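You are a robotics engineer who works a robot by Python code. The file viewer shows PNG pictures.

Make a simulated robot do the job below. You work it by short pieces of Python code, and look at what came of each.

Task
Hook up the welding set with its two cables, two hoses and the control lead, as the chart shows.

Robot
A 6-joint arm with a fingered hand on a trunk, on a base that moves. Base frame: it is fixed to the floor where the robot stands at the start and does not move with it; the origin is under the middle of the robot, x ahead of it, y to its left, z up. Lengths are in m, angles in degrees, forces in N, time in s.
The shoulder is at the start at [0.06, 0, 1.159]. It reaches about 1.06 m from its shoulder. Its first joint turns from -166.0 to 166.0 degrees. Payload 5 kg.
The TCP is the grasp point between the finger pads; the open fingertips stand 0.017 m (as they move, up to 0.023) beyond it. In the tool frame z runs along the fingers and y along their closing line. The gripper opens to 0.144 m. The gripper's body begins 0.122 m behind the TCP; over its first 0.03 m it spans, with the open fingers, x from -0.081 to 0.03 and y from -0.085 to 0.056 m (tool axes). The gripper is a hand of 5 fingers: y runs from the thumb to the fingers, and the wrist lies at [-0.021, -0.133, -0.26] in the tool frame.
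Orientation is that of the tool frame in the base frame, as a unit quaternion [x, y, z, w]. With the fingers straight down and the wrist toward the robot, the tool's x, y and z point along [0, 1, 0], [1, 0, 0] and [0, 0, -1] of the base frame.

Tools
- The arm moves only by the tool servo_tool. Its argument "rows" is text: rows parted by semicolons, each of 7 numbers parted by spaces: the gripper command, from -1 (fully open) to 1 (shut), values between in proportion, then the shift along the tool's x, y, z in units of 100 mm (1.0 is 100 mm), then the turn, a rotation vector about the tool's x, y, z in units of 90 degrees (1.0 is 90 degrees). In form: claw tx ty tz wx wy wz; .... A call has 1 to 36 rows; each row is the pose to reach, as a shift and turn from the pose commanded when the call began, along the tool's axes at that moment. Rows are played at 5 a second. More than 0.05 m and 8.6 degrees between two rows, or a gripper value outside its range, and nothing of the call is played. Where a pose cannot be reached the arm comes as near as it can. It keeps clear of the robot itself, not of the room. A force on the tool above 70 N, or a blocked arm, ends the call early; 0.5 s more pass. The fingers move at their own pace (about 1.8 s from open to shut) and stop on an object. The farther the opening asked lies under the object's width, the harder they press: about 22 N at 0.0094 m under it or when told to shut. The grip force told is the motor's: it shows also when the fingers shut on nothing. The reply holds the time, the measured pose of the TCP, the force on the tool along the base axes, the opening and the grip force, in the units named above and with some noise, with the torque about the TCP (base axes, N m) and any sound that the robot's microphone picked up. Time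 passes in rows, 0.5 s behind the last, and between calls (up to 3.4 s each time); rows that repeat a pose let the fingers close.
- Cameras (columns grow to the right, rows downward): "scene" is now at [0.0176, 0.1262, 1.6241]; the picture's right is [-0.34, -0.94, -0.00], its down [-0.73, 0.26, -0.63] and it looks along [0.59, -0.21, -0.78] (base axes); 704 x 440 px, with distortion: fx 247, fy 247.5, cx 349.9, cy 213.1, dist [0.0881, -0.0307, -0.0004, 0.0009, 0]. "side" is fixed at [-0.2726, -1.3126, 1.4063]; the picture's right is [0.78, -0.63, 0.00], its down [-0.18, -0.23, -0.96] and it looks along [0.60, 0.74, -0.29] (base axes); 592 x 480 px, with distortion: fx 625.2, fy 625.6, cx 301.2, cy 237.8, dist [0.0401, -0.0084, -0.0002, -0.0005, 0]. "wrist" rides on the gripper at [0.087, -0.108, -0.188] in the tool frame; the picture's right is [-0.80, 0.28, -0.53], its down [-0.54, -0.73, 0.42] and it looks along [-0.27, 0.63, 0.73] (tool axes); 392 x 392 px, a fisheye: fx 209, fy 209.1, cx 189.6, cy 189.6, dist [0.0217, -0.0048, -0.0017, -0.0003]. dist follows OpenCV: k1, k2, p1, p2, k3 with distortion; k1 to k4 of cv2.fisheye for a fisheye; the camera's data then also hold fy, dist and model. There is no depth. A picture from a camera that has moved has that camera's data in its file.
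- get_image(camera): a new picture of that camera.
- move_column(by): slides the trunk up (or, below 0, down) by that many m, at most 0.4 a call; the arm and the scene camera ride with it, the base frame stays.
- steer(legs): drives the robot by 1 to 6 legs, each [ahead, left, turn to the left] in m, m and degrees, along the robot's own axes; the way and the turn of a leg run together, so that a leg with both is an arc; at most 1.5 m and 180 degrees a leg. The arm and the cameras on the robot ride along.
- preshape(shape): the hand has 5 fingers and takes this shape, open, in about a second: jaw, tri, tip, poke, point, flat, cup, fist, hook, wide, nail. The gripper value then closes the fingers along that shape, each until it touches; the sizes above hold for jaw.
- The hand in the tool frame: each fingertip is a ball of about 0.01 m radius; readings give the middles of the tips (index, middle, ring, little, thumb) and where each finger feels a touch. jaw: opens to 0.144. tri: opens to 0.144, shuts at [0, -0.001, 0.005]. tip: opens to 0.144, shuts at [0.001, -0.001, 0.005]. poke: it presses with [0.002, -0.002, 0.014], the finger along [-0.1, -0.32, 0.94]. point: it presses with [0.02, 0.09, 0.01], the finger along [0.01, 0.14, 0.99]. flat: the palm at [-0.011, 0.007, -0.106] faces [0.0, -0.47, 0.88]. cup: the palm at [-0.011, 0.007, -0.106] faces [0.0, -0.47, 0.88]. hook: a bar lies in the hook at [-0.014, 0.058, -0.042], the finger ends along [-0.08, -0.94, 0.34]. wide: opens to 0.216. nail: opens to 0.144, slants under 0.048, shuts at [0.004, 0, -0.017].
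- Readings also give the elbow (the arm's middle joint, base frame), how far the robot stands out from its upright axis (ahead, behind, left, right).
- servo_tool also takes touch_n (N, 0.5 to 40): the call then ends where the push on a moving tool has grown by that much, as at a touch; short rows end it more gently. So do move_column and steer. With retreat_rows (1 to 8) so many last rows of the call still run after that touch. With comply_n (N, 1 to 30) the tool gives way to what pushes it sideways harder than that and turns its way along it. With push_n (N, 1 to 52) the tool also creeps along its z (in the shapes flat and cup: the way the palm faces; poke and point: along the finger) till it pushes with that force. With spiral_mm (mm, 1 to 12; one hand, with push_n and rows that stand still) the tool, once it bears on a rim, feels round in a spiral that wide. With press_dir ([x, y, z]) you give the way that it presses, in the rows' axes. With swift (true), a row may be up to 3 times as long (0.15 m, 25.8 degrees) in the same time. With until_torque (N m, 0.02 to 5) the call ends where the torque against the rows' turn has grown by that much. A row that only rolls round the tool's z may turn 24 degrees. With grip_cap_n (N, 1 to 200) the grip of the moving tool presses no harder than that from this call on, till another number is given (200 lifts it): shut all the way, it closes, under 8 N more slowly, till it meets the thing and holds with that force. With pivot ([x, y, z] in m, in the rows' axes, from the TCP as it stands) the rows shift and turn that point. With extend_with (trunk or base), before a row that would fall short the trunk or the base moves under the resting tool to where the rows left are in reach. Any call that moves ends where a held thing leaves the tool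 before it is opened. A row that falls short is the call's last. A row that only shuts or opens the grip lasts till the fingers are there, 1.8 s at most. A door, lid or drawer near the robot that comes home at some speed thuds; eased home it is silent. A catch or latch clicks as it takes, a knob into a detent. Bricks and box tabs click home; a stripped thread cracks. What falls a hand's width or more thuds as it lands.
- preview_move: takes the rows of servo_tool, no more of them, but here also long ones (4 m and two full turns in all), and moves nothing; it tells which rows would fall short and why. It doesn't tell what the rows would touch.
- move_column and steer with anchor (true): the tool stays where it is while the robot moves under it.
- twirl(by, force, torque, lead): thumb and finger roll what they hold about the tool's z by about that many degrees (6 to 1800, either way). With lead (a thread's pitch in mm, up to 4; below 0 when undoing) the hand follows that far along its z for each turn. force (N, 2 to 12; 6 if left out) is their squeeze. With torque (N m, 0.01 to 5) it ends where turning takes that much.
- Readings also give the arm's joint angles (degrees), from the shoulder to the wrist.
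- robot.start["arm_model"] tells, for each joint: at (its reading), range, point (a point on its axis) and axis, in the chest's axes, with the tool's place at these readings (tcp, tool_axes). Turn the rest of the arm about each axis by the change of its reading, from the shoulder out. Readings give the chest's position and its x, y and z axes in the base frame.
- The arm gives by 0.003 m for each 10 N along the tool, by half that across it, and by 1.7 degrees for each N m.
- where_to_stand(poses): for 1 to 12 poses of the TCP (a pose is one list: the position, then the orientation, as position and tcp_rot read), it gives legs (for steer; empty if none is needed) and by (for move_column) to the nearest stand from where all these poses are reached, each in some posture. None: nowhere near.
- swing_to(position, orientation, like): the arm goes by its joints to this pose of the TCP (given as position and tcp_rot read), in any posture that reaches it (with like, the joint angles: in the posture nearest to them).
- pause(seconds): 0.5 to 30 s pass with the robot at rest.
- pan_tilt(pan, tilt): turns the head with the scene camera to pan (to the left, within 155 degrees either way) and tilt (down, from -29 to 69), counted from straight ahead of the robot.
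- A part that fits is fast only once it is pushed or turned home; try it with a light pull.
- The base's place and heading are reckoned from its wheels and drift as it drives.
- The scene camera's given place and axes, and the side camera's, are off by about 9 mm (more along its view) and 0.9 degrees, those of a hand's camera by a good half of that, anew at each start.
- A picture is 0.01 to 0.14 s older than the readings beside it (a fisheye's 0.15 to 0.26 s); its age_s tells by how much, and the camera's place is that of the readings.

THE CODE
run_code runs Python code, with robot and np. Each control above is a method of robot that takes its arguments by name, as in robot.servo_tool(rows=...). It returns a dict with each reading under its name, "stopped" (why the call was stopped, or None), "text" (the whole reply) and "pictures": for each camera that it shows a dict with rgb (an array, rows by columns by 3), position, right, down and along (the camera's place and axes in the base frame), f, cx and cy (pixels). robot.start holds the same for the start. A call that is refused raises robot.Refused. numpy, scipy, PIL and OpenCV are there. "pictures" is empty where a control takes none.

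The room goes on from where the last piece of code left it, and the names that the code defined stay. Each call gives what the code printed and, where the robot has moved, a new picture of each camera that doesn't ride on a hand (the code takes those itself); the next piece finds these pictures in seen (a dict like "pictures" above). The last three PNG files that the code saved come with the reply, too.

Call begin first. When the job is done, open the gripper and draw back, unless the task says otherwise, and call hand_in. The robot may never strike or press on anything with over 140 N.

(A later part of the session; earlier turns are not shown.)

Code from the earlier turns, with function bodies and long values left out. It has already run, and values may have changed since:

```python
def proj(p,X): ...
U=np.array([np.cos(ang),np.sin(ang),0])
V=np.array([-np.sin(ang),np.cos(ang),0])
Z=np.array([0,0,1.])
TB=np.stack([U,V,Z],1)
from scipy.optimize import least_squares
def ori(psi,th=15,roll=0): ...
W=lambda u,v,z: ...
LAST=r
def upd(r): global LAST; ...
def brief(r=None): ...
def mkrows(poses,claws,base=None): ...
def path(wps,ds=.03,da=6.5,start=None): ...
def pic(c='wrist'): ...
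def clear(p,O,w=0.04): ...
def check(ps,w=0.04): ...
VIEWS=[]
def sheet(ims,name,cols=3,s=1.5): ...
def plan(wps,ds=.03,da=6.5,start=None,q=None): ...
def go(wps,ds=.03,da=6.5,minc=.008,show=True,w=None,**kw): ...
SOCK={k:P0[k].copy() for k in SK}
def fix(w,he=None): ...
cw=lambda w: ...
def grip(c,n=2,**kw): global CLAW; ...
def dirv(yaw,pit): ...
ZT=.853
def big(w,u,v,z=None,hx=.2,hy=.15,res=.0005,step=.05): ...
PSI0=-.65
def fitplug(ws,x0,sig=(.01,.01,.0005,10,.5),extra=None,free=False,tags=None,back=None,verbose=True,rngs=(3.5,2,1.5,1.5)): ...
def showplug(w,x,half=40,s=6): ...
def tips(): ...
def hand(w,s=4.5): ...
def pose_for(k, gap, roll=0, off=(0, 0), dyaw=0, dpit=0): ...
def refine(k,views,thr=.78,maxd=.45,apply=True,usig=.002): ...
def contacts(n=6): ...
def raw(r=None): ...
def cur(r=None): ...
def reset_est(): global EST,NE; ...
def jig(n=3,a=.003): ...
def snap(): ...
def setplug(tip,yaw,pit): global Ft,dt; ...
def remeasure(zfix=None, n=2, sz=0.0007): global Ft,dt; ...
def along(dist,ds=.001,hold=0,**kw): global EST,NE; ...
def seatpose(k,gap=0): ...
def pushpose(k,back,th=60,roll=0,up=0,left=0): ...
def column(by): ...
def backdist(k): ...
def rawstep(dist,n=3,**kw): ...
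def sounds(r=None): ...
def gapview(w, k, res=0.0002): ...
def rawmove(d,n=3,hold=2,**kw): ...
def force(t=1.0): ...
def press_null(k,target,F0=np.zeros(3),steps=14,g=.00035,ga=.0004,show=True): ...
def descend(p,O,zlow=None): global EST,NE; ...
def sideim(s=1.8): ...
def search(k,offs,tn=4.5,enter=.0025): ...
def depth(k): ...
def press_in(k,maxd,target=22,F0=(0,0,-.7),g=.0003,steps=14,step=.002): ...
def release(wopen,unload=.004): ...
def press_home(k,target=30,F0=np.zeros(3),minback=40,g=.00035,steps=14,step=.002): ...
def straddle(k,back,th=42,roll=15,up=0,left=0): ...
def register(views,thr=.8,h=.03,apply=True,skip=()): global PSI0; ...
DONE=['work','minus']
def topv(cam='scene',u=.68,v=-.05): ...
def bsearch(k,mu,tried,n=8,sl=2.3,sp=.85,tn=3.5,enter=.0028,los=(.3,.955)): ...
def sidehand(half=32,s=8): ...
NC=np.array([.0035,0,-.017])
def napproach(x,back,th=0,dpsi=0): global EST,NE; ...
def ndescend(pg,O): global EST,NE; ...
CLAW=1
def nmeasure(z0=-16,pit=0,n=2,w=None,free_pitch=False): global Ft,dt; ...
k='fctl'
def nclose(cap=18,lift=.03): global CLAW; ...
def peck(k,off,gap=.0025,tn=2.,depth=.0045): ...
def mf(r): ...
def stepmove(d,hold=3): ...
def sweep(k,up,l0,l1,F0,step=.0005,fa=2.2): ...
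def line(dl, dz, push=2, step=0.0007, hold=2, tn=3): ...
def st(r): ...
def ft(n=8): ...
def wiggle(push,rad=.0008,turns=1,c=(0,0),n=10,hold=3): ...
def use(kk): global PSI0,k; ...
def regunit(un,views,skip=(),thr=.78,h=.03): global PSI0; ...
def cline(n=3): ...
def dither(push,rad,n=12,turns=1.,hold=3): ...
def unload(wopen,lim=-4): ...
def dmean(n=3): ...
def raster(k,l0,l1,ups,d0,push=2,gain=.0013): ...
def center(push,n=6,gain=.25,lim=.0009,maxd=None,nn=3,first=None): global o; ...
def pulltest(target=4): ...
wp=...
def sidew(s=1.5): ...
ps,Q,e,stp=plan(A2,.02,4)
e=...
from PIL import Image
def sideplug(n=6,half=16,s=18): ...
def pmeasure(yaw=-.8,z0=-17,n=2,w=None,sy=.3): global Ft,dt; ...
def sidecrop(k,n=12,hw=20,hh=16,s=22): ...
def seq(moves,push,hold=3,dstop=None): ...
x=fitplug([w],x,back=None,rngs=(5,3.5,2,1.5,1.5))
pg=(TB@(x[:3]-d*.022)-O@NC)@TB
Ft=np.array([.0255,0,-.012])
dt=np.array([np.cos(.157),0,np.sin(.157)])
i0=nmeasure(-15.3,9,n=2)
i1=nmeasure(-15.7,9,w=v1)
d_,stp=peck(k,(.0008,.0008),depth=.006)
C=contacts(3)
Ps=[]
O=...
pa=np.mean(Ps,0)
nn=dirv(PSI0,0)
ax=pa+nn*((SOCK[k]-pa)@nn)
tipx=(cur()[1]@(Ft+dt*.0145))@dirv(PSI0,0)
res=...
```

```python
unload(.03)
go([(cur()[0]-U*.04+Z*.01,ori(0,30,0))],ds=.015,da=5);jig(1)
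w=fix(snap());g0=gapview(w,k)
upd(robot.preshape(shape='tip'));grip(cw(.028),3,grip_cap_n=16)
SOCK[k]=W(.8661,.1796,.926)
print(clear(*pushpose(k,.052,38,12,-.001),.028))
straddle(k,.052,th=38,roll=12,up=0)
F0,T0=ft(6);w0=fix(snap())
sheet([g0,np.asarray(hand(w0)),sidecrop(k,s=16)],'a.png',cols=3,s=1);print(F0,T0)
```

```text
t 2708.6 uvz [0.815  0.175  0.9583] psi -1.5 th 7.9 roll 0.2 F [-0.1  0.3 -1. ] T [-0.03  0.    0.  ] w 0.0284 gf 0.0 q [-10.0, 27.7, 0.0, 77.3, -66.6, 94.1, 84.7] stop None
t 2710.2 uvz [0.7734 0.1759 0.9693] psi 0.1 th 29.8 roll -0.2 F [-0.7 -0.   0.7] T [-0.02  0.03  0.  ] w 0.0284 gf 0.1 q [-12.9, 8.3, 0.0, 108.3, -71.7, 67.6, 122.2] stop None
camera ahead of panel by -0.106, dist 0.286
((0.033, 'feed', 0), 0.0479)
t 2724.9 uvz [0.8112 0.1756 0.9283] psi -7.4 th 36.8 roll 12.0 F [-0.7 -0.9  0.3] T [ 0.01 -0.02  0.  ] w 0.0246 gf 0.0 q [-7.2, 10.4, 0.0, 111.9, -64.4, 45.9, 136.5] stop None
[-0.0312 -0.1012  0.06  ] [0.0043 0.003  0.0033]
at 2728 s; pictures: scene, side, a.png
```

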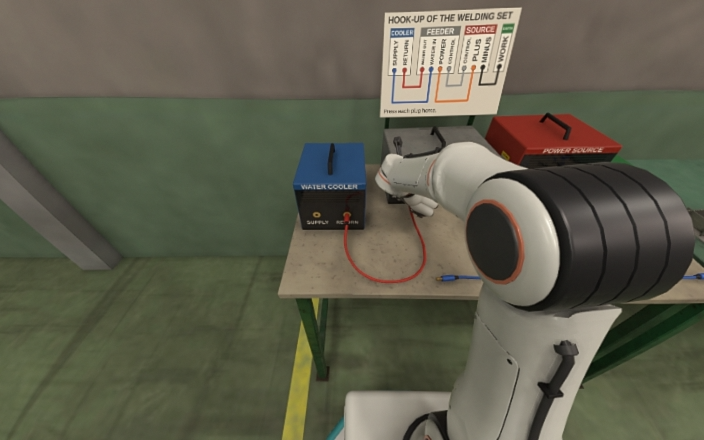

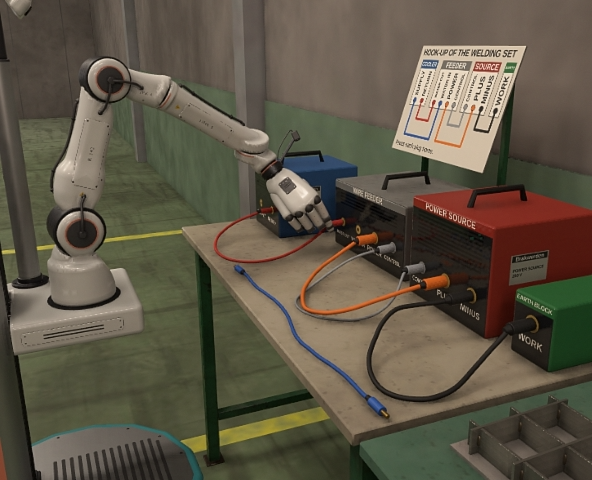

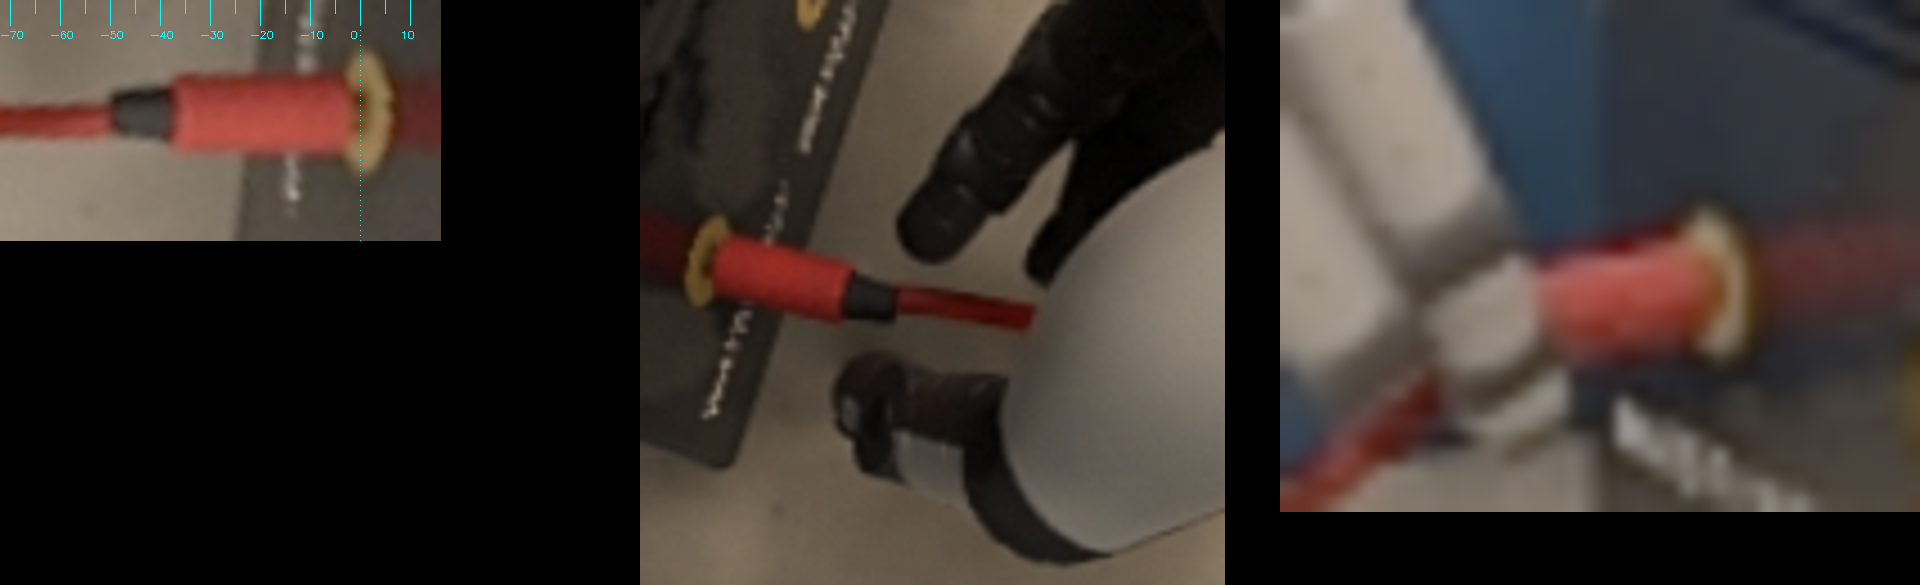

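```python
grip(1,3,grip_cap_n=16);reset_est();brief()
o=np.zeros(2);res=None
for push,n in ((5,3),(11,3),(16,2),(19,3)):
    res=center(push,n=n,gain=.2,lim=.0008,maxd=-.040)
    if res: break
print(res);brief()
w1=fix(snap())
sheet([np.asarray(hand(w1)),sidecrop(k,s=16)],'a.png',cols=3,s=1)
```

```text
t 2730.2 uvz [0.8096 0.1759 0.9284] psi -7.4 th 37.0 roll 11.8 F [-0.7 -0.7 -0. ] T [-0.04  0.05 -0.01] w 0.0 gf 15.5 q [-7.1, 10.3, 0.0, 111.9, -64.3, 46.0, 136.4] stop None
5 [-0. -0.] []  tcp-S [-56.3  -4.5   0.8] F [-3.9 -2.4 -0.2] line at socket: left 24.6 up -2.8 touch [] []
5 [-0.8  0.6] []  tcp-S [-56.1  -4.6   1.2] F [-4.4 -1.9 -0. ] line at socket: left 19.5 up -7.3 touch [] []
5 [-0.8  0.8] []  tcp-S [-54.5  -5.4   3.1] F [-4.7 -1.4 -0.1] line at socket: left 16.0 up -5.7 touch [] []
11 [-0.8  0.8] []  tcp-S [-51.8  -7.1   3. ] F [-9.9 -0.6 -0.9] line at socket: left 4.3 up 3.3 touch [] []
11 [-0.8 -0.7] []  tcp-S [-51.9  -6.5   2.2] F [-10.2  -0.3   0.2] line at socket: left 2.6 up -1.5 touch [] []
11 [-0.5  0.3] []  tcp-S [-50.3  -6.7   1.4] F [-10.   -0.3  -0.7] line at socket: left 0.0 up 1.4 touch [] []
16 [-0.  -0.3] []  tcp-S [-47.6  -8.2   3.2] F [-14.5  -1.2   0. ] line at socket: left 1.9 up -1.1 touch [[7.0, 0.0, 8.0]] []
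16 [-0.4  0.2] []  tcp-S [-47.2  -8.5   3.3] F [-15.1  -1.1  -0. ] line at socket: left 0.4 up 1.4 touch [[7.0, -1.0, 9.0]] []
19 [-0.1 -0.3] []  tcp-S [-46.   -8.1   3.4] F [-18.2  -2.   -0.1] line at socket: left 1.8 up 1.8 touch [[8.0, 0.0, 10.0], [4.0, -10.0, 10.0]] []
19 [-0.4 -0.4] ['heard: snap']  tcp-S [-42.7  -8.1   1.9] F [-16.4  -2.    0.1] line at socket: left 2.7 up -1.0 touch [[6.0, -0.0, 9.0]] []
snap
t 2763.8 uvz [0.8234 0.1715 0.9279] psi -7.3 th 36.5 roll 11.8 F [-16.8  -2.2   0.2] T [-0.    0.08  0.07] w 0.0 gf 5.1 q [-6.3, 12.6, 0.0, 108.8, -63.1, 46.1, 134.1] stop None
   >> touch: [[0.006, -0.0005, 0.0088], -, -, -, -]
at 2764 s; pictures: scene, side, a.png
```

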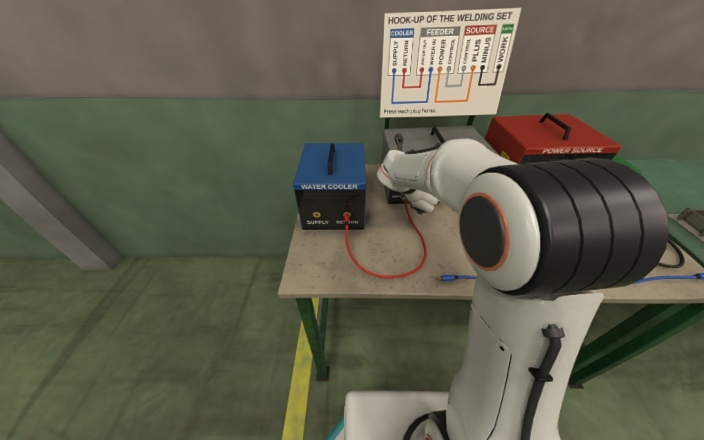

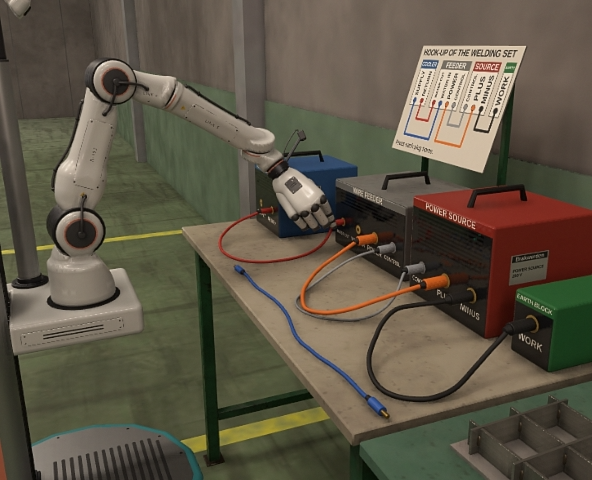

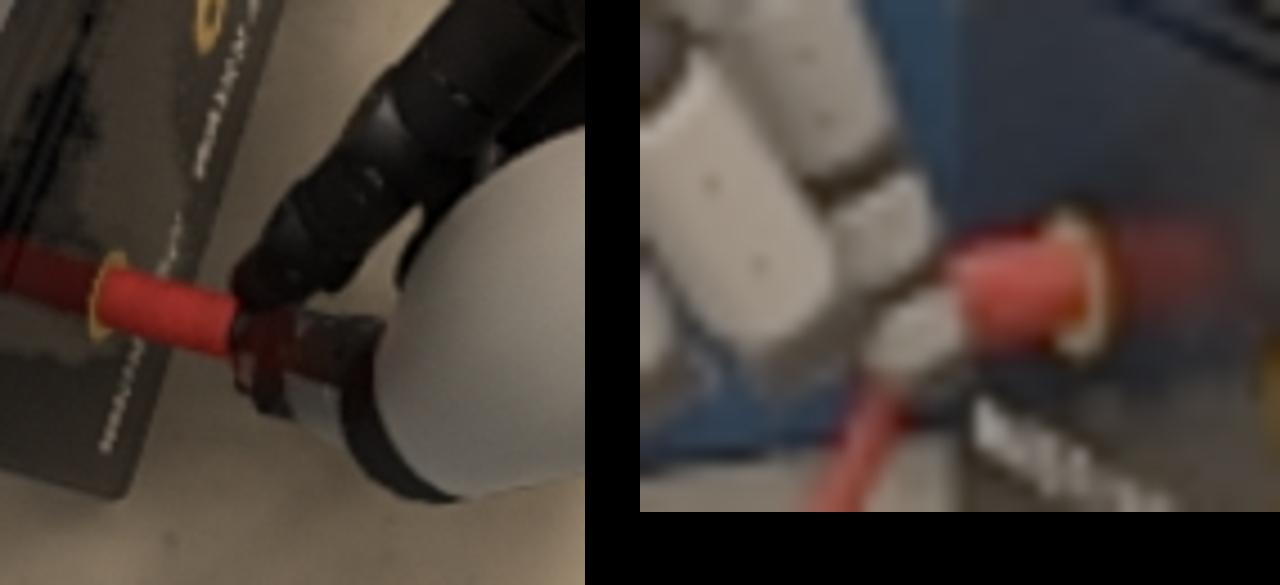

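```python
unload(.03)
go([(W(.765,.175,.985),ori(0,30,0))],ds=.015,da=5);jig(1)
w=fix(snap());g0=gapview(w,k);DONE.append('wout')
go([(W(.62,.12,1.0),ori(40,12)),(W(.56,.07,.97),ori(80,9))],ds=.03,da=6);jig(1)
COL='blue'
w=fix(snap())
sheet([g0,big(w,.58,.12,hx=.2,hy=.14,res=.0005)],'a.png',cols=2,s=1.1)
```

```text
t 2773.5 uvz [0.7726 0.1632 0.9674] psi -7.4 th 37.1 roll 11.9 F [-0.9  0.7 -0.1] T [ 0.03 -0.    0.02] w 0.0293 gf 0.1 q [-6.0, 1.6, 0.0, 116.2, -60.8, 48.2, 129.6] stop None
t 2774.5 uvz [0.7633 0.176  0.9862] psi -0.1 th 29.9 roll 0.3 F [ 0.7  0.7 -0.5] T [-0.    0.01  0.01] w 0.0293 gf 0.1 q [-13.1, 5.5, 0.0, 109.1, -70.9, 68.8, 120.3] stop None
camera ahead of panel by -0.116, dist 0.304
t 2781.6 uvz [0.5608 0.0706 0.9692] psi 79.6 th 9.2 roll -0.2 F [-0.1 -0.7  0.8] T [ 0.   -0.01  0.01] w 0.0293 gf 0.1 q [33.8, -21.3, 0.0, 132.2, 20.3, 48.2, -52.9] stop None
at 2783 s; pictures: scene, side, a.png
```

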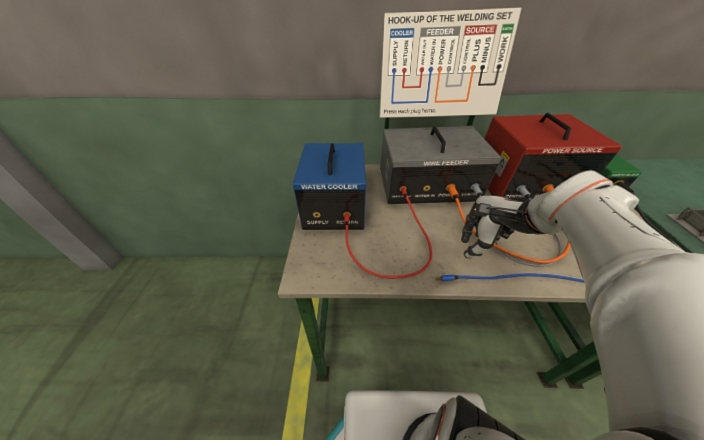

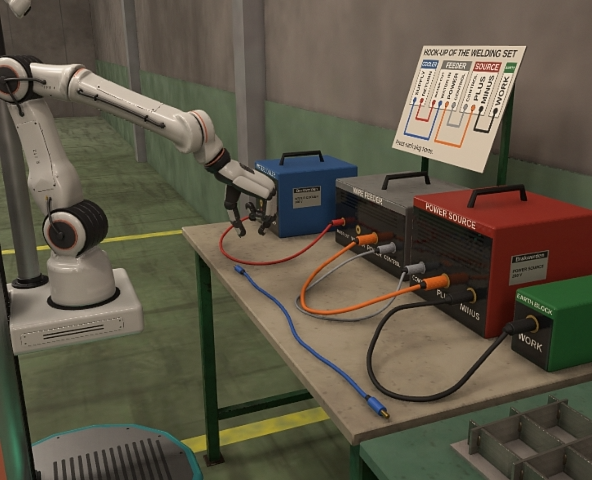

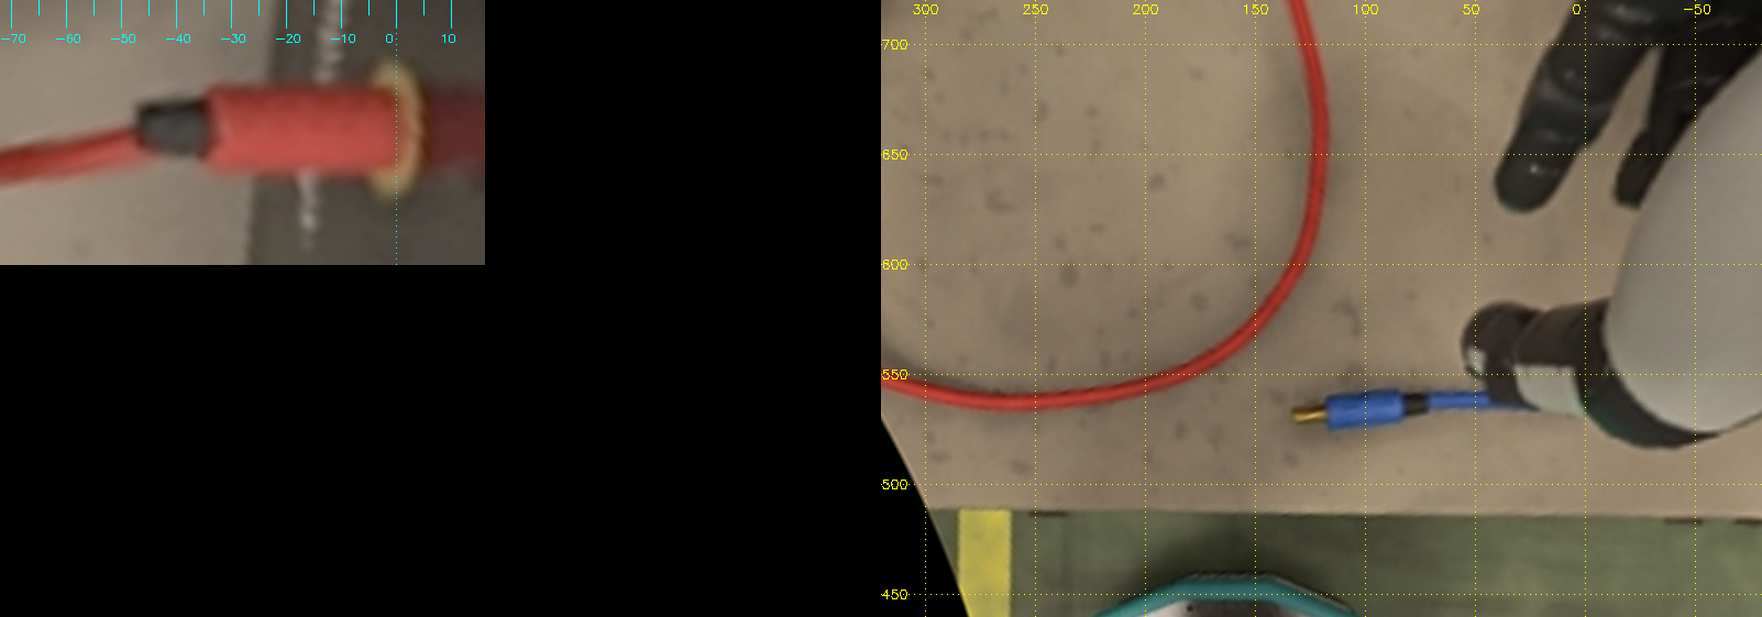

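```python
wB=w
upd(robot.preshape(shape='nail'));grip(cw(.025),3,grip_cap_n=12)
use('supply');SOCK[k]=SOCK[k]+Z*(.9262-SOCK[k][2])+V*.001
setplug((39.5,-2.5,-12.3),-2,6)
go([(W(.58,.25,1.0),ori(50,9)),(W(.60,.45,.98),ori(15,9)),pose_for(k,.10,0,dpit=3)],ds=.03,da=6);jig(2)
v1=fix(snap());n1=len(VIEWS)-1
go([pose_for(k,.075,0,dpit=3)],ds=.012,da=4,minc=.003,show=False);jig(2)
v2=fix(snap());v3=fix(snap());n2=len(VIEWS)-1
refine(k,[n1,n2-1,n2],zsig=.0005,apply=True)
for ps,u_ in ((75,.635),(60,.65),(45,.655),(30,.665),(15,.675),(0,.68)): print(ps,u_,clear(W(u_,.487,.915),ori(ps,9),.02)[0])
for roll in (-10,0,10): print(roll,[clear(*pose_for(k,g,roll,dpit=2),.02)[0] for g in (.01,0,-.011)])
sheet([v2['rgb'],sidecrop(k,s=14)],'a.png',cols=2,s=1.5)
```

```text
t 2796.9 uvz [0.5918 0.4847 0.9084] psi -2.7 th 9.3 roll 0.2 F [ 0.3 -0.2  1. ] T [0.03 0.02 0.01] w 0.0247 gf 0.0 q [-48.3, 21.9, 0.0, 93.2, -64.2, 110.3, 114.5] stop None
refine supply [325, 326, 327] shift [-0.9 -0.3  0. ] sd [0.3 0.4 0.5] res [ 0.2  0.5 -0.1 -0.2 -0.1 -0.1]
    [0.7303 0.4865 0.9262]
75 0.635 (0.0299, 'cool', 6)
60 0.65 (0.0217, 'cool', 5)
45 0.655 (0.0247, 'cool', 5)
30 0.665 (0.0254, 'cool', 5)
15 0.675 (0.0245, 'cool', 3)
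0 0.68 (0.0261, 'cool', 0)
-10 [(0.0244, 'cool', 0), (0.0144, 'cool', 0), (0.0034, 'cool', 0)]
0 [(0.0242, 'cool', 0), (0.0142, 'cool', 0), (0.0032, 'cool', 0)]
10 [(0.0241, 'cool', 0), (0.0141, 'cool', 0), (0.0031, 'cool', 0)]
at 2803 s; pictures: scene, side, a.png
```

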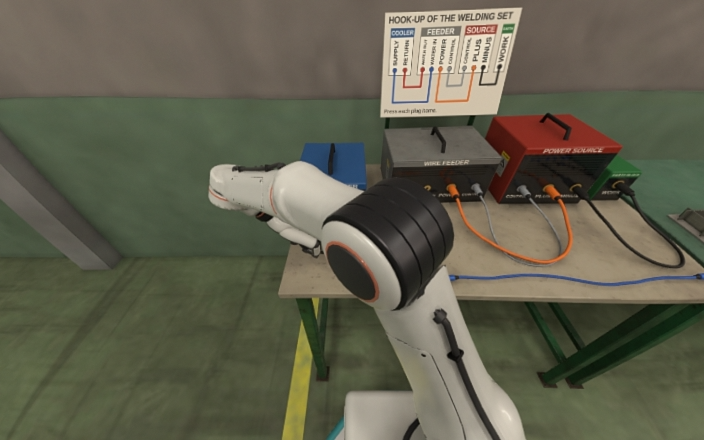

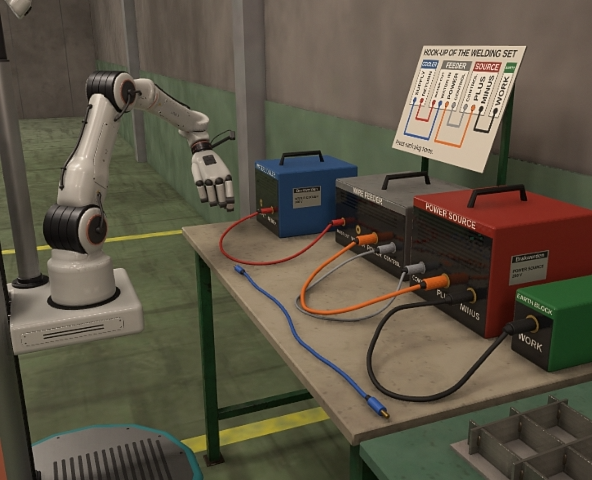

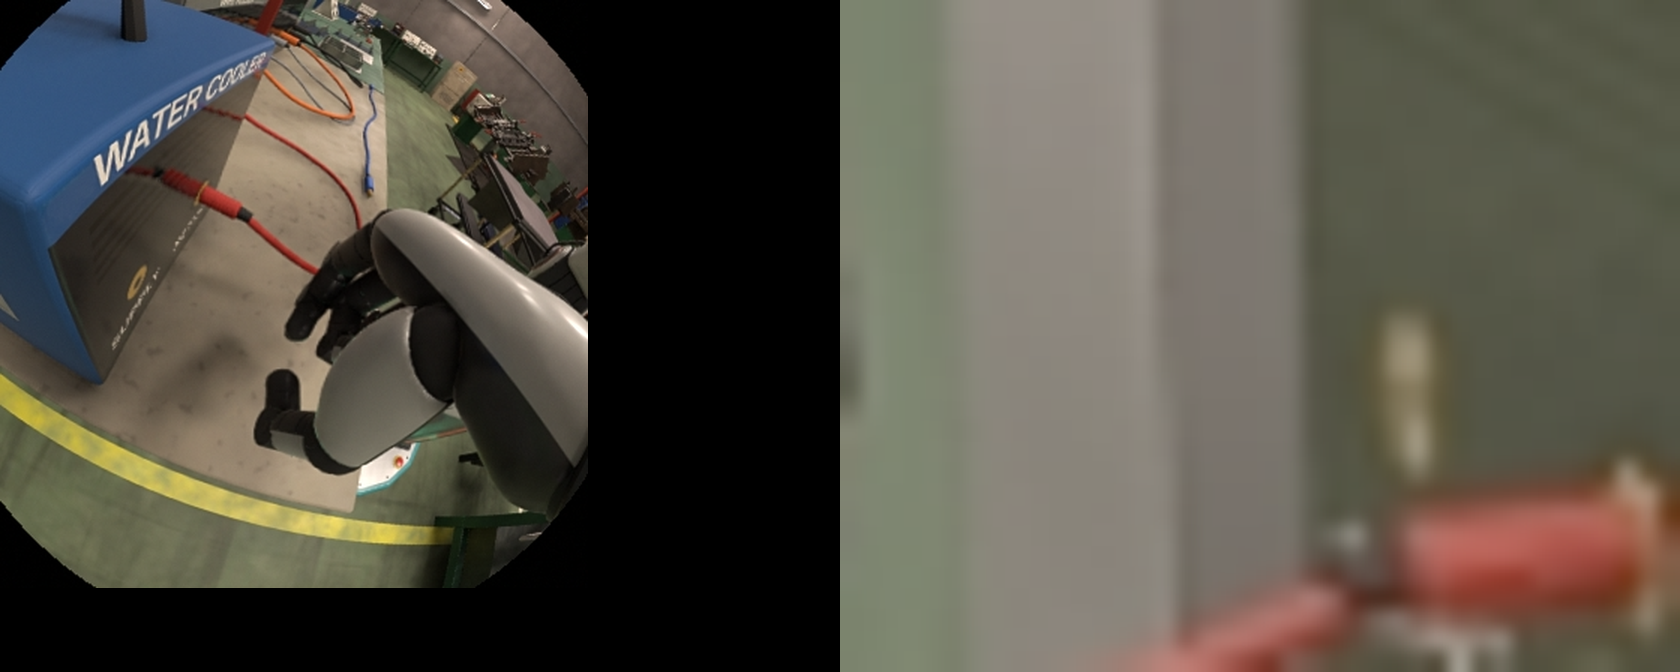

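```python
go([(W(.60,.45,.98),ori(15,9)),(W(.57,.25,.99),ori(50,9)),(W(.54,.10,.94),ori(92,9))],ds=.03,da=6);jig(1)
w=fix(snap())
x=fitplug([w],[.532,.117,ZT+.0072,95,0],back=None,rngs=(9,7,5,3.5,2,1.5,1.5));i0=np.asarray(showplug(w,x))
pg,O=napproach(x,.022,th=9)
w=fix(snap());x=fitplug([w],x,back=None,rngs=(5,3.5,2,1.5,1.5));i1=np.asarray(showplug(w,x))
sheet([i0,i1,sidehand(half=40,s=6)],'a.png',cols=3,s=1.2);brief()
wp=[(W(pg[0],pg[1],.844),O),(W(.55,.15,.885),ori(88,9)),(W(.59,.27,.91),ori(78,9)),(W(.62,.39,.93),ori(75,9)),(W(.64,.49,.925),ori(70,9)),(W(.655,.495,.915),ori(45,9)),(W(.668,.49,.912),ori(22,9)),(W(.683,.485,.91),ori(0,9))]
ps,Q,e,stp=plan(wp,.015,4);print(e,stp,check(ps,.02),np.round(Q.min(0)),np.round(Q.max(0)))
```

```text
Traceback (most recent call last):
  File "code231", line 1, in <module>
    go([(W(.60,.45,.98),ori(15,9)),(W(.57,.25,.99),ori(50,9)),(W(.54,.10,.94),ori(92,9))],ds=.03,da=6);jig(1)
    ~~^^^^^^^^^^^^^^^^^^^^^^^^^^^^^^^^^^^^^^^^^^^^^^^^^^^^^^^^^^^^^^^^^^^^^^^^^^^^^^^^^^^^^^^^^^^^^^^^
  File "code10", line 13, in go
    r=play(ps,**kw)
  File "code56", line 24, in play
    r=upd(robot.servo_tool(rows=mkrows(ch,[CLAW]*len(ch)),**kw))
          ~~~~~~~~~~~~~~~~^^^^^^^^^^^^^^^^^^^^^^^^^^^^^^^^^^^^^
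Refused: row 1 steps farther than a row can; nothing moved
at 2810 s; pictures: scene, side
```

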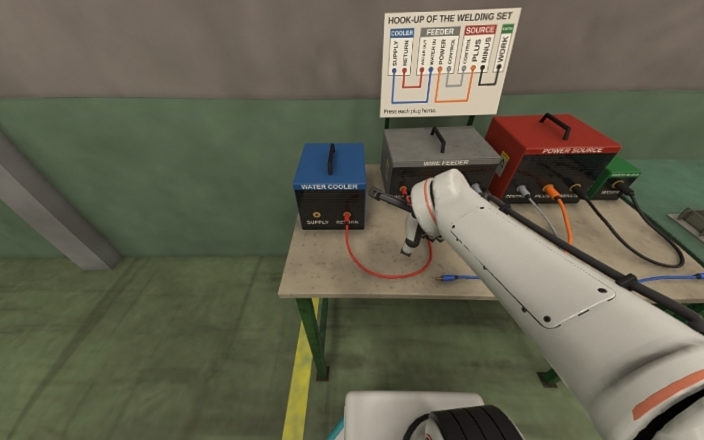

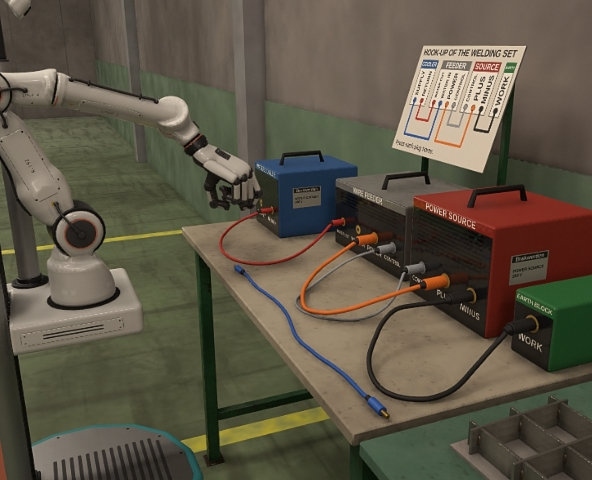

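```python
print(LAST['text'])
print(cur()[0]@TB,raw()[0]@TB)
r=upd(robot.pause(seconds=.5));reset_est();brief()
```

```text
clock: 2810.1
position: [0.6007, 0.0503, 0.9785]
tcp_rot: [0.928, 0.364, 0.072, -0.03]
wrist_force: [0.0, 0.0, 0.3]
torque: [0.03, -0.01, -0.03]
grip_width: 0.0247
grasp_force: 0.0
shape: nail
fingertips: [[0.0042, 0.023, -0.0159], [-0.0122, -0.0059, -0.0674], [-0.0347, -0.0101, -0.0791], [-0.0507, -0.0121, -0.0883], [0.002, -0.0232, -0.0181]]
joint angles: [-6.3, -31.1, 0.0, 137.6, -35.9, 47.7, 40.8]
elbow: [0.0674, 0.1774, 1.3111]
out of reach, approached as far as the arm can: row 33 (row 33: the arm would meet the robot's body; short by 0.006 m and 1.0 degrees)
joints allow a turn about the tool's z of: [200.0, 0.0]
trunk travel left (down, up): [-0.398, 0.192]
robot x, y, heading: [0.1582, 0.1703, -16.1]
stands out: [0.533, 0.319, 0.319, 0.319]
chest position: [0.1567, 0.1677, 0.9879]
chest axes: [[0.9592, -0.2828, 0.0], [0.2828, 0.9592, -0.0004], [0.0001, 0.0004, 1.0]]
head pan, tilt: [0.0, 42.1]
[0.5624 0.2169 0.9785] [0.5624 0.2169 0.9785]
t 2810.6 uvz [0.5624 0.2169 0.9786] psi 59.1 th 8.9 roll 0.2 F [ 0.  -0.1 -0. ] T [0.03 0.02 0.01] w 0.0247 gf 0.1 q [-6.3, -31.1, 0.0, 137.6, -35.9, 47.7, 40.8] stop None
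at 2811 s; pictures: scene, side
```

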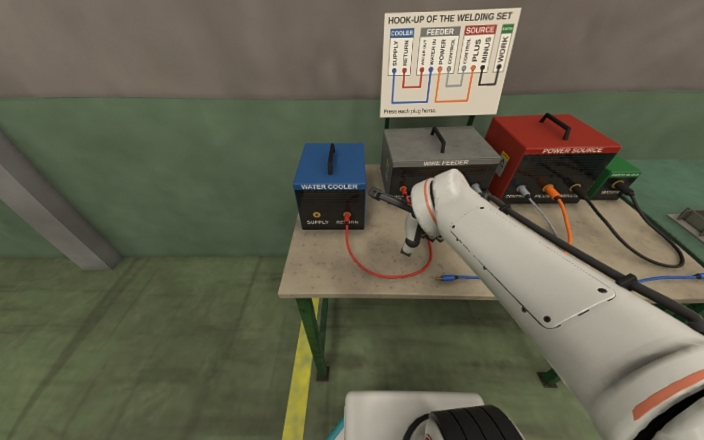

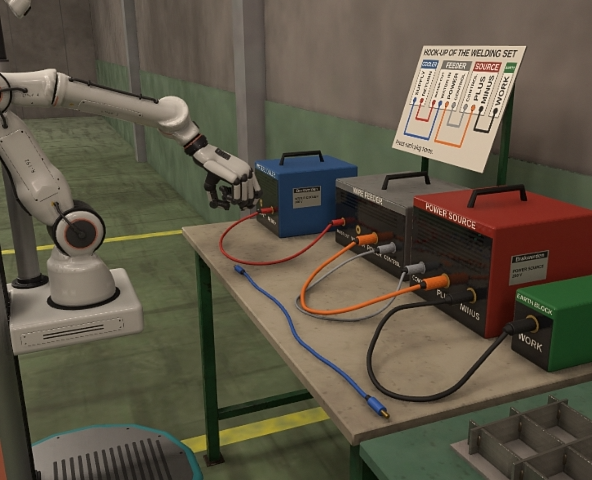

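```python
def prev(wps,ds=.04,da=8):
    ps=path(wps,ds,da);
    if len(ps)>36: ps=path(wps,ds*len(ps)/33,da*len(ps)/33)
    ps=ps[:36]
    r=robot.preview_move(rows=mkrows(ps,[CLAW]*len(ps)));print(len(ps),r['text'][:900]);return ps
wp=[(W(.60,.15,.97),ori(55,9)),(W(.56,.08,.94),ori(80,9)),(W(.533,.095,.90),ori(95,9)),(W(.533,.095,.844),ori(95,9))]
ps=prev(wp)
wp2=wp[:1]+wp[2:]+[(W(.55,.15,.885),ori(88,9)),(W(.59,.27,.91),ori(78,9)),(W(.62,.39,.93),ori(75,9)),(W(.64,.49,.925),ori(70,9))]
ps=prev(wp2)
ps,Q,e,stp=plan(wp2,.03,6);print(e,stp);print(np.round(Q[::4]))
```

```text
10 every row is in reach
fingertips at the last pose, as now bent (base frame): [[0.563, -0.061, 0.86], [0.53, -0.08, 0.908], [0.521, -0.102, 0.916], [0.516, -0.119, 0.923], [0.518, -0.054, 0.862]]
23 every row is in reach
fingertips at the last pose, as now bent (base frame): [[0.772, 0.279, 0.942], [0.734, 0.276, 0.989], [0.717, 0.26, 0.998], [0.705, 0.247, 1.004], [0.734, 0.305, 0.943]]
1.999830394417346e-08 11.734059179971933
[[ -3. -30.   0. 137. -34.  46.  39.]
 [  6. -24.   0. 134. -29.  40.  34.]
 [ 17. -25.   0. 138.   0.  34.  -8.]
 [ 28. -22.   0. 140.  25.  40. -52.]
 [ 37. -17.   0. 139.  33.  51. -83.]
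 [ 37. -11.   0. 143.  44.  43. -93.]
 [ 24. -21.   0. 144.  33.  36. -61.]
 [  9. -23.   0. 144.  15.  27. -23.]
 [ -6. -21.   0. 141. -17.  27.  23.]
 [-19. -16.   0. 135. -36.  33.  49.]
 [-30.  -9.   0. 128. -47.  40.  64.]
 [-38.  -1.   0. 120. -54.  47.  75.]]
at 2811 s; pictures: scene, side
```

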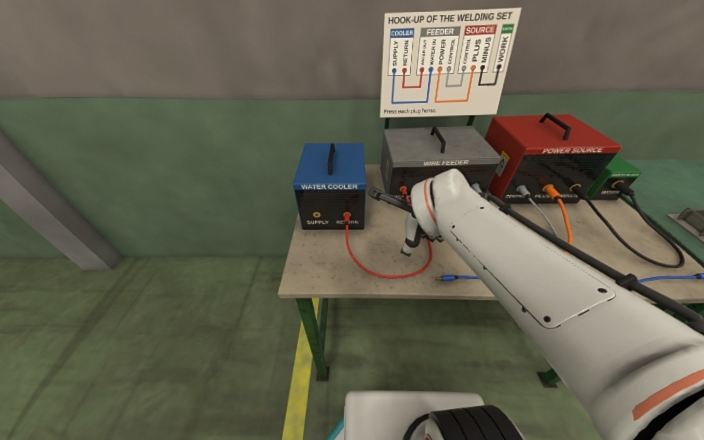

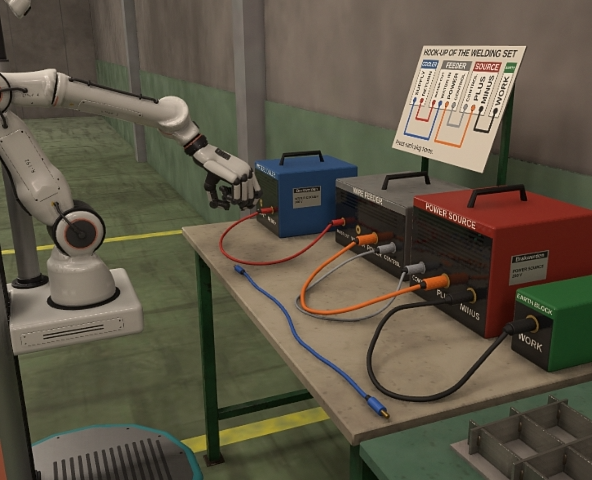

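```python
go([(W(.60,.15,.97),ori(55,9)),(W(.56,.08,.94),ori(80,9)),(W(.537,.093,.915),ori(94,9))],ds=.03,da=6);jig(1)
w=fix(snap())
x=fitplug([w],[.532,.117,ZT+.0072,95,0],back=None,rngs=(9,7,5,3.5,2,1.5,1.5));i0=np.asarray(showplug(w,x))
pg,O=napproach(x,.022,th=9)
w=fix(snap());x=fitplug([w],x,back=None,rngs=(5,3.5,2,1.5,1.5));i1=np.asarray(showplug(w,x))
sheet([i0,i1,sidehand(half=40,s=6)],'a.png',cols=3,s=1.2);brief()
```

```text
t 2816.5 uvz [0.5394 0.0941 0.9161] psi 94.3 th 9.2 roll -0.3 F [-0.6 -0.8 -0.1] T [ 0.05 -0.05  0.03] w 0.0247 gf 0.1 q [36.4, -17.5, 0.0, 137.2, 31.2, 51.6, -80.0] stop None
plug blue [ 0.5317  0.1182  0.8602 95.6538 -0.0161] n [56] cost 3.9 
clear ((0.2485, 'cool', 5), -0.0225)
plug blue [ 0.5314  0.1194  0.8603 95.5956 -0.0519] n [50] cost 4.0 
t 2821.4 uvz [0.5353 0.0952 0.8771] psi 95.7 th 8.8 roll -0.2 F [ 0.1  0.3 -0.1] T [0.01 0.   0.  ] w 0.0247 gf 0.1 q [36.7, -14.2, 0.0, 140.1, 37.0, 47.6, -86.9] stop None
at 2821 s; pictures: scene, side, a.png
```

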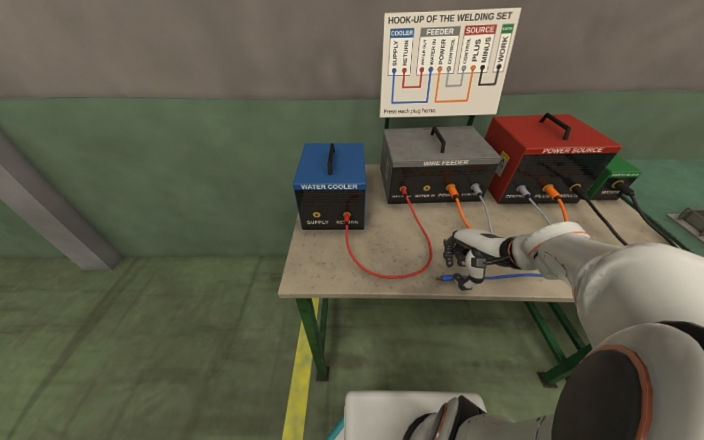

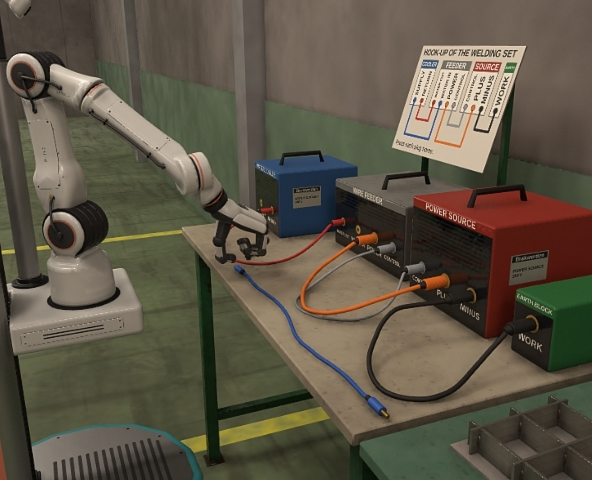

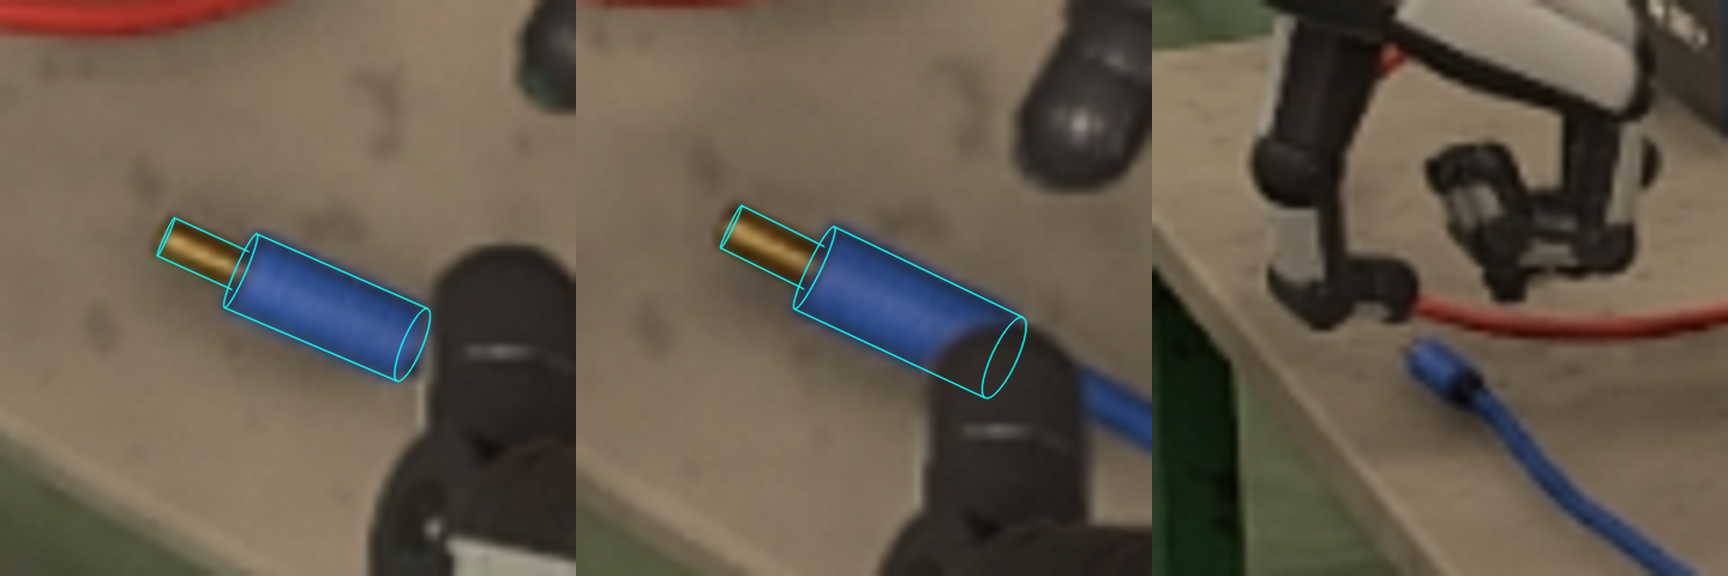

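```python
d=dirv(x[3],0)@TB;O=ori(x[3],9);pg=(TB@(x[:3]-d*.022)-O@NC)@TB
ndescend(pg,O)
w1=nclose(12,lift=.018)
Ft=np.array([.0255,0,-.012]);dt=np.array([np.cos(.157),0,np.sin(.157)])
i0=nmeasure(-15.7,9,w=w1);YAW=np.degrees(np.arcsin(dt[1]))
i1=nmeasure(-15.7,9,n=1)
assert LAST['grip_width']>.008
go([(W(.555,.15,.885),ori(86,9)),(W(.60,.26,.905),ori(76,9))],ds=.01,da=3,minc=.003,touch_n=None) if False else go([(W(.555,.15,.885),ori(86,9)),(W(.60,.26,.905),ori(76,9))],ds=.01,da=3,minc=.003)
i2=nmeasure(-15.7,9,n=1)
sheet([i0,i1,i2],'a.png',cols=3,s=1.)
```

```text
t 2826.8 uvz [0.5325 0.0969 0.845 ] psi 95.6 th 9.0 roll 0.0 F [-0.6 -0.9  2.1] T [-0.02  0.03 -0.03] w 0.0247 gf 0.1 q [36.7, -10.7, 0.0, 142.8, 44.1, 43.3, -93.0] stop stopped in row 19: the force on the tool changed by as much as was asked; the commanded pose now lies on the row's line, as far along as the tool got
   >> touch: [-, -, -, -, [-0.002, -0.0147, -0.007]]
   >> stopped in row 19: the force on the tool changed by as much as was asked; the commanded pose now lies on the row's line, as far along as the tool got
t 2829.2 uvz [0.5344 0.0964 0.8425] psi 95.6 th 9.0 roll 0.0 F [ 0.4 -0.1  2.4] T [-0.02 -0.06 -0.03] w 0.0141 gf 4.9 q [36.8, -10.6, 0.0, 142.8, 44.4, 43.2, -93.3] stop None
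   >> touch: [[0.0041, 0.0077, -0.0138], -, -, -, [0.0011, -0.0078, -0.014]]
   contacts [[3.6, 8.2, -14.0], [nan, nan, nan], [2.8, -7.9, -17.2]] tips [[4.2, 14.8, -16.0], [-11.3, -3.3, -83.3], [3.0, -16.1, -18.7]] w 10.7
t 2832.6 uvz [0.5345 0.0973 0.8624] psi 95.6 th 9.0 roll 0.0 F [-0.4 -0.9 -0.7] T [ 0.01 -0.04 -0.03] w 0.01 gf 12.3 q [36.7, -12.9, 0.0, 141.7, 40.4, 45.5, -89.4] stop None
   >> touch: [[0.0045, 0.0076, -0.0138], -, -, -, [0.0032, -0.0071, -0.0169]]
   contacts [[3.7, 7.9, -13.9], [nan, nan, nan], [2.7, -7.9, -16.8]] tips [[4.2, 14.8, -16.0], [-11.3, -3.3, -83.3], [2.7, -16.3, -18.0]] w 10.0
   in hand F [ 23.9  -0.3 -12.5] tip [ 38.2  -0.7 -10.2] yaw -1.6 pitch 9.0 pinch y 0.3
   in hand F [ 23.9  -0.3 -12.5] tip [ 38.2  -0.7 -10.2] yaw -1.3 pitch 9.0 pinch y 0.1
t 2839.1 uvz [0.5986 0.2604 0.9045] psi 76.0 th 9.1 roll -0.1 F [ 0.2  0.2 -0.6] T [-0.03  0.01  0.  ] w 0.0105 gf 11.9 q [-5.5, -19.3, 0.0, 140.3, -18.8, 25.3, 26.0] stop None
   >> touch: [[0.0037, 0.0073, -0.0149], -, -, -, [0.0038, -0.0074, -0.0171]]
   in hand F [ 24.3   0.7 -12.4] tip [ 38.6   1.3 -10.1] yaw 2.4 pitch 9.0 pinch y -0.2
at 2840 s; pictures: scene, side, a.png
```

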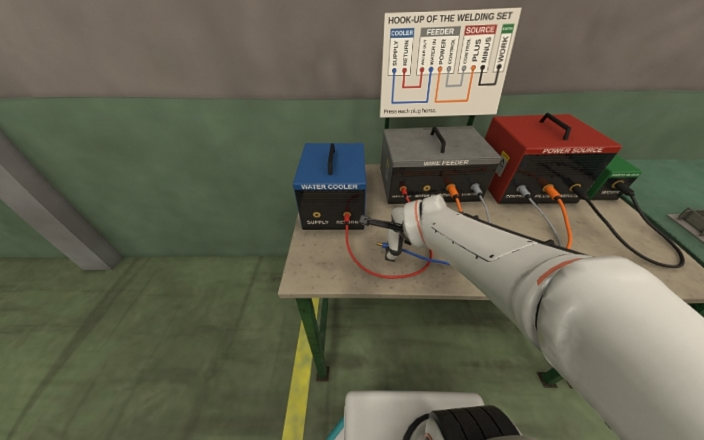

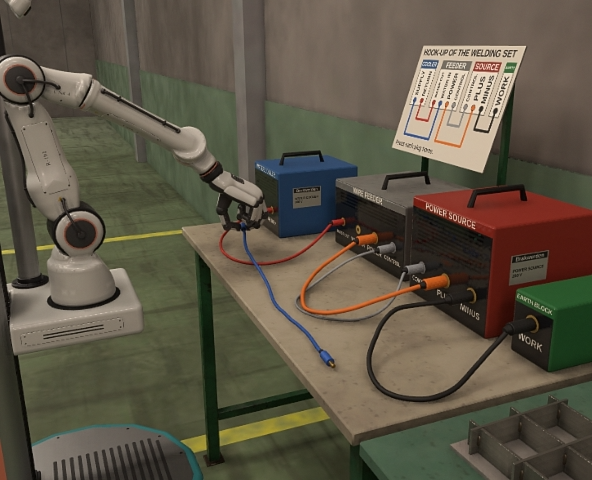

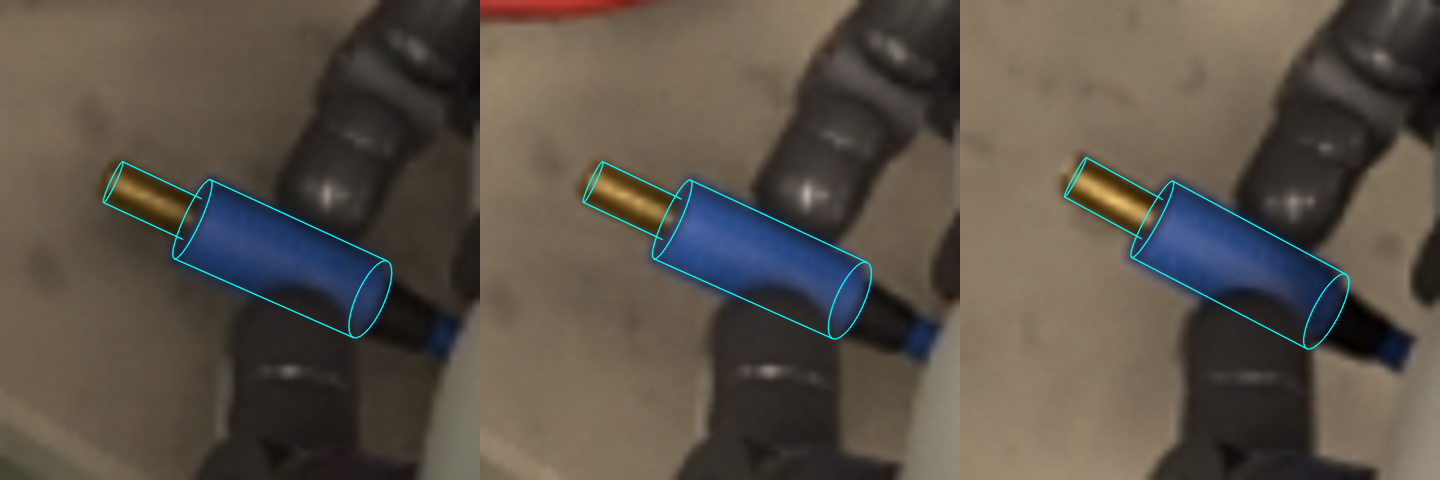

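```python
def s2t(px,py,z=.857):
    s_=pic('side')
    f=lambda q: proj(s_,W(q[0],q[1],z))+np.array([-.8,-5.2])-np.array([px,py])
    return np.round(least_squares(f,[.6,0]).x,3)
print('R',s2t(327,358),'edge',s2t(300,380,.85),s2t(250,310,.85))
go([(W(.62,.33,.935),ori(75,9)),(W(.63,.42,.94),ori(74,9)),(W(.645,.50,.925),ori(68,9))],ds=.01,da=3,minc=.003)
i2=pmeasure(yaw=-1.5,z0=-15.7,n=1)
s=pic('side');Image.fromarray(s['rgb'][180:400,160:420]).resize((1040,880),Image.LANCZOS).save('s.png')
```

```text
R [ 0.544 -0.413] edge [ 0.474 -0.454] [ 0.486 -0.142]
t 2845.9 uvz [0.644  0.5003 0.9254] psi 67.9 th 9.0 roll 0.2 F [ 0.2 -0.  -0.7] T [ 0.02 -0.05  0.02] w 0.0103 gf 12.3 q [-40.8, 3.5, 0.0, 114.6, -56.3, 51.9, 78.7] stop None
   >> touch: [[0.0044, 0.0077, -0.0144], -, -, -, [0.0029, -0.0081, -0.0171]]
   in hand F [ 24.3  -0.9 -14. ] tip [ 38.7  -1.3 -12.8] yaw -1.5 pitch 4.8 pinch y -0.4
at 2846 s; pictures: scene, side, s.png
```

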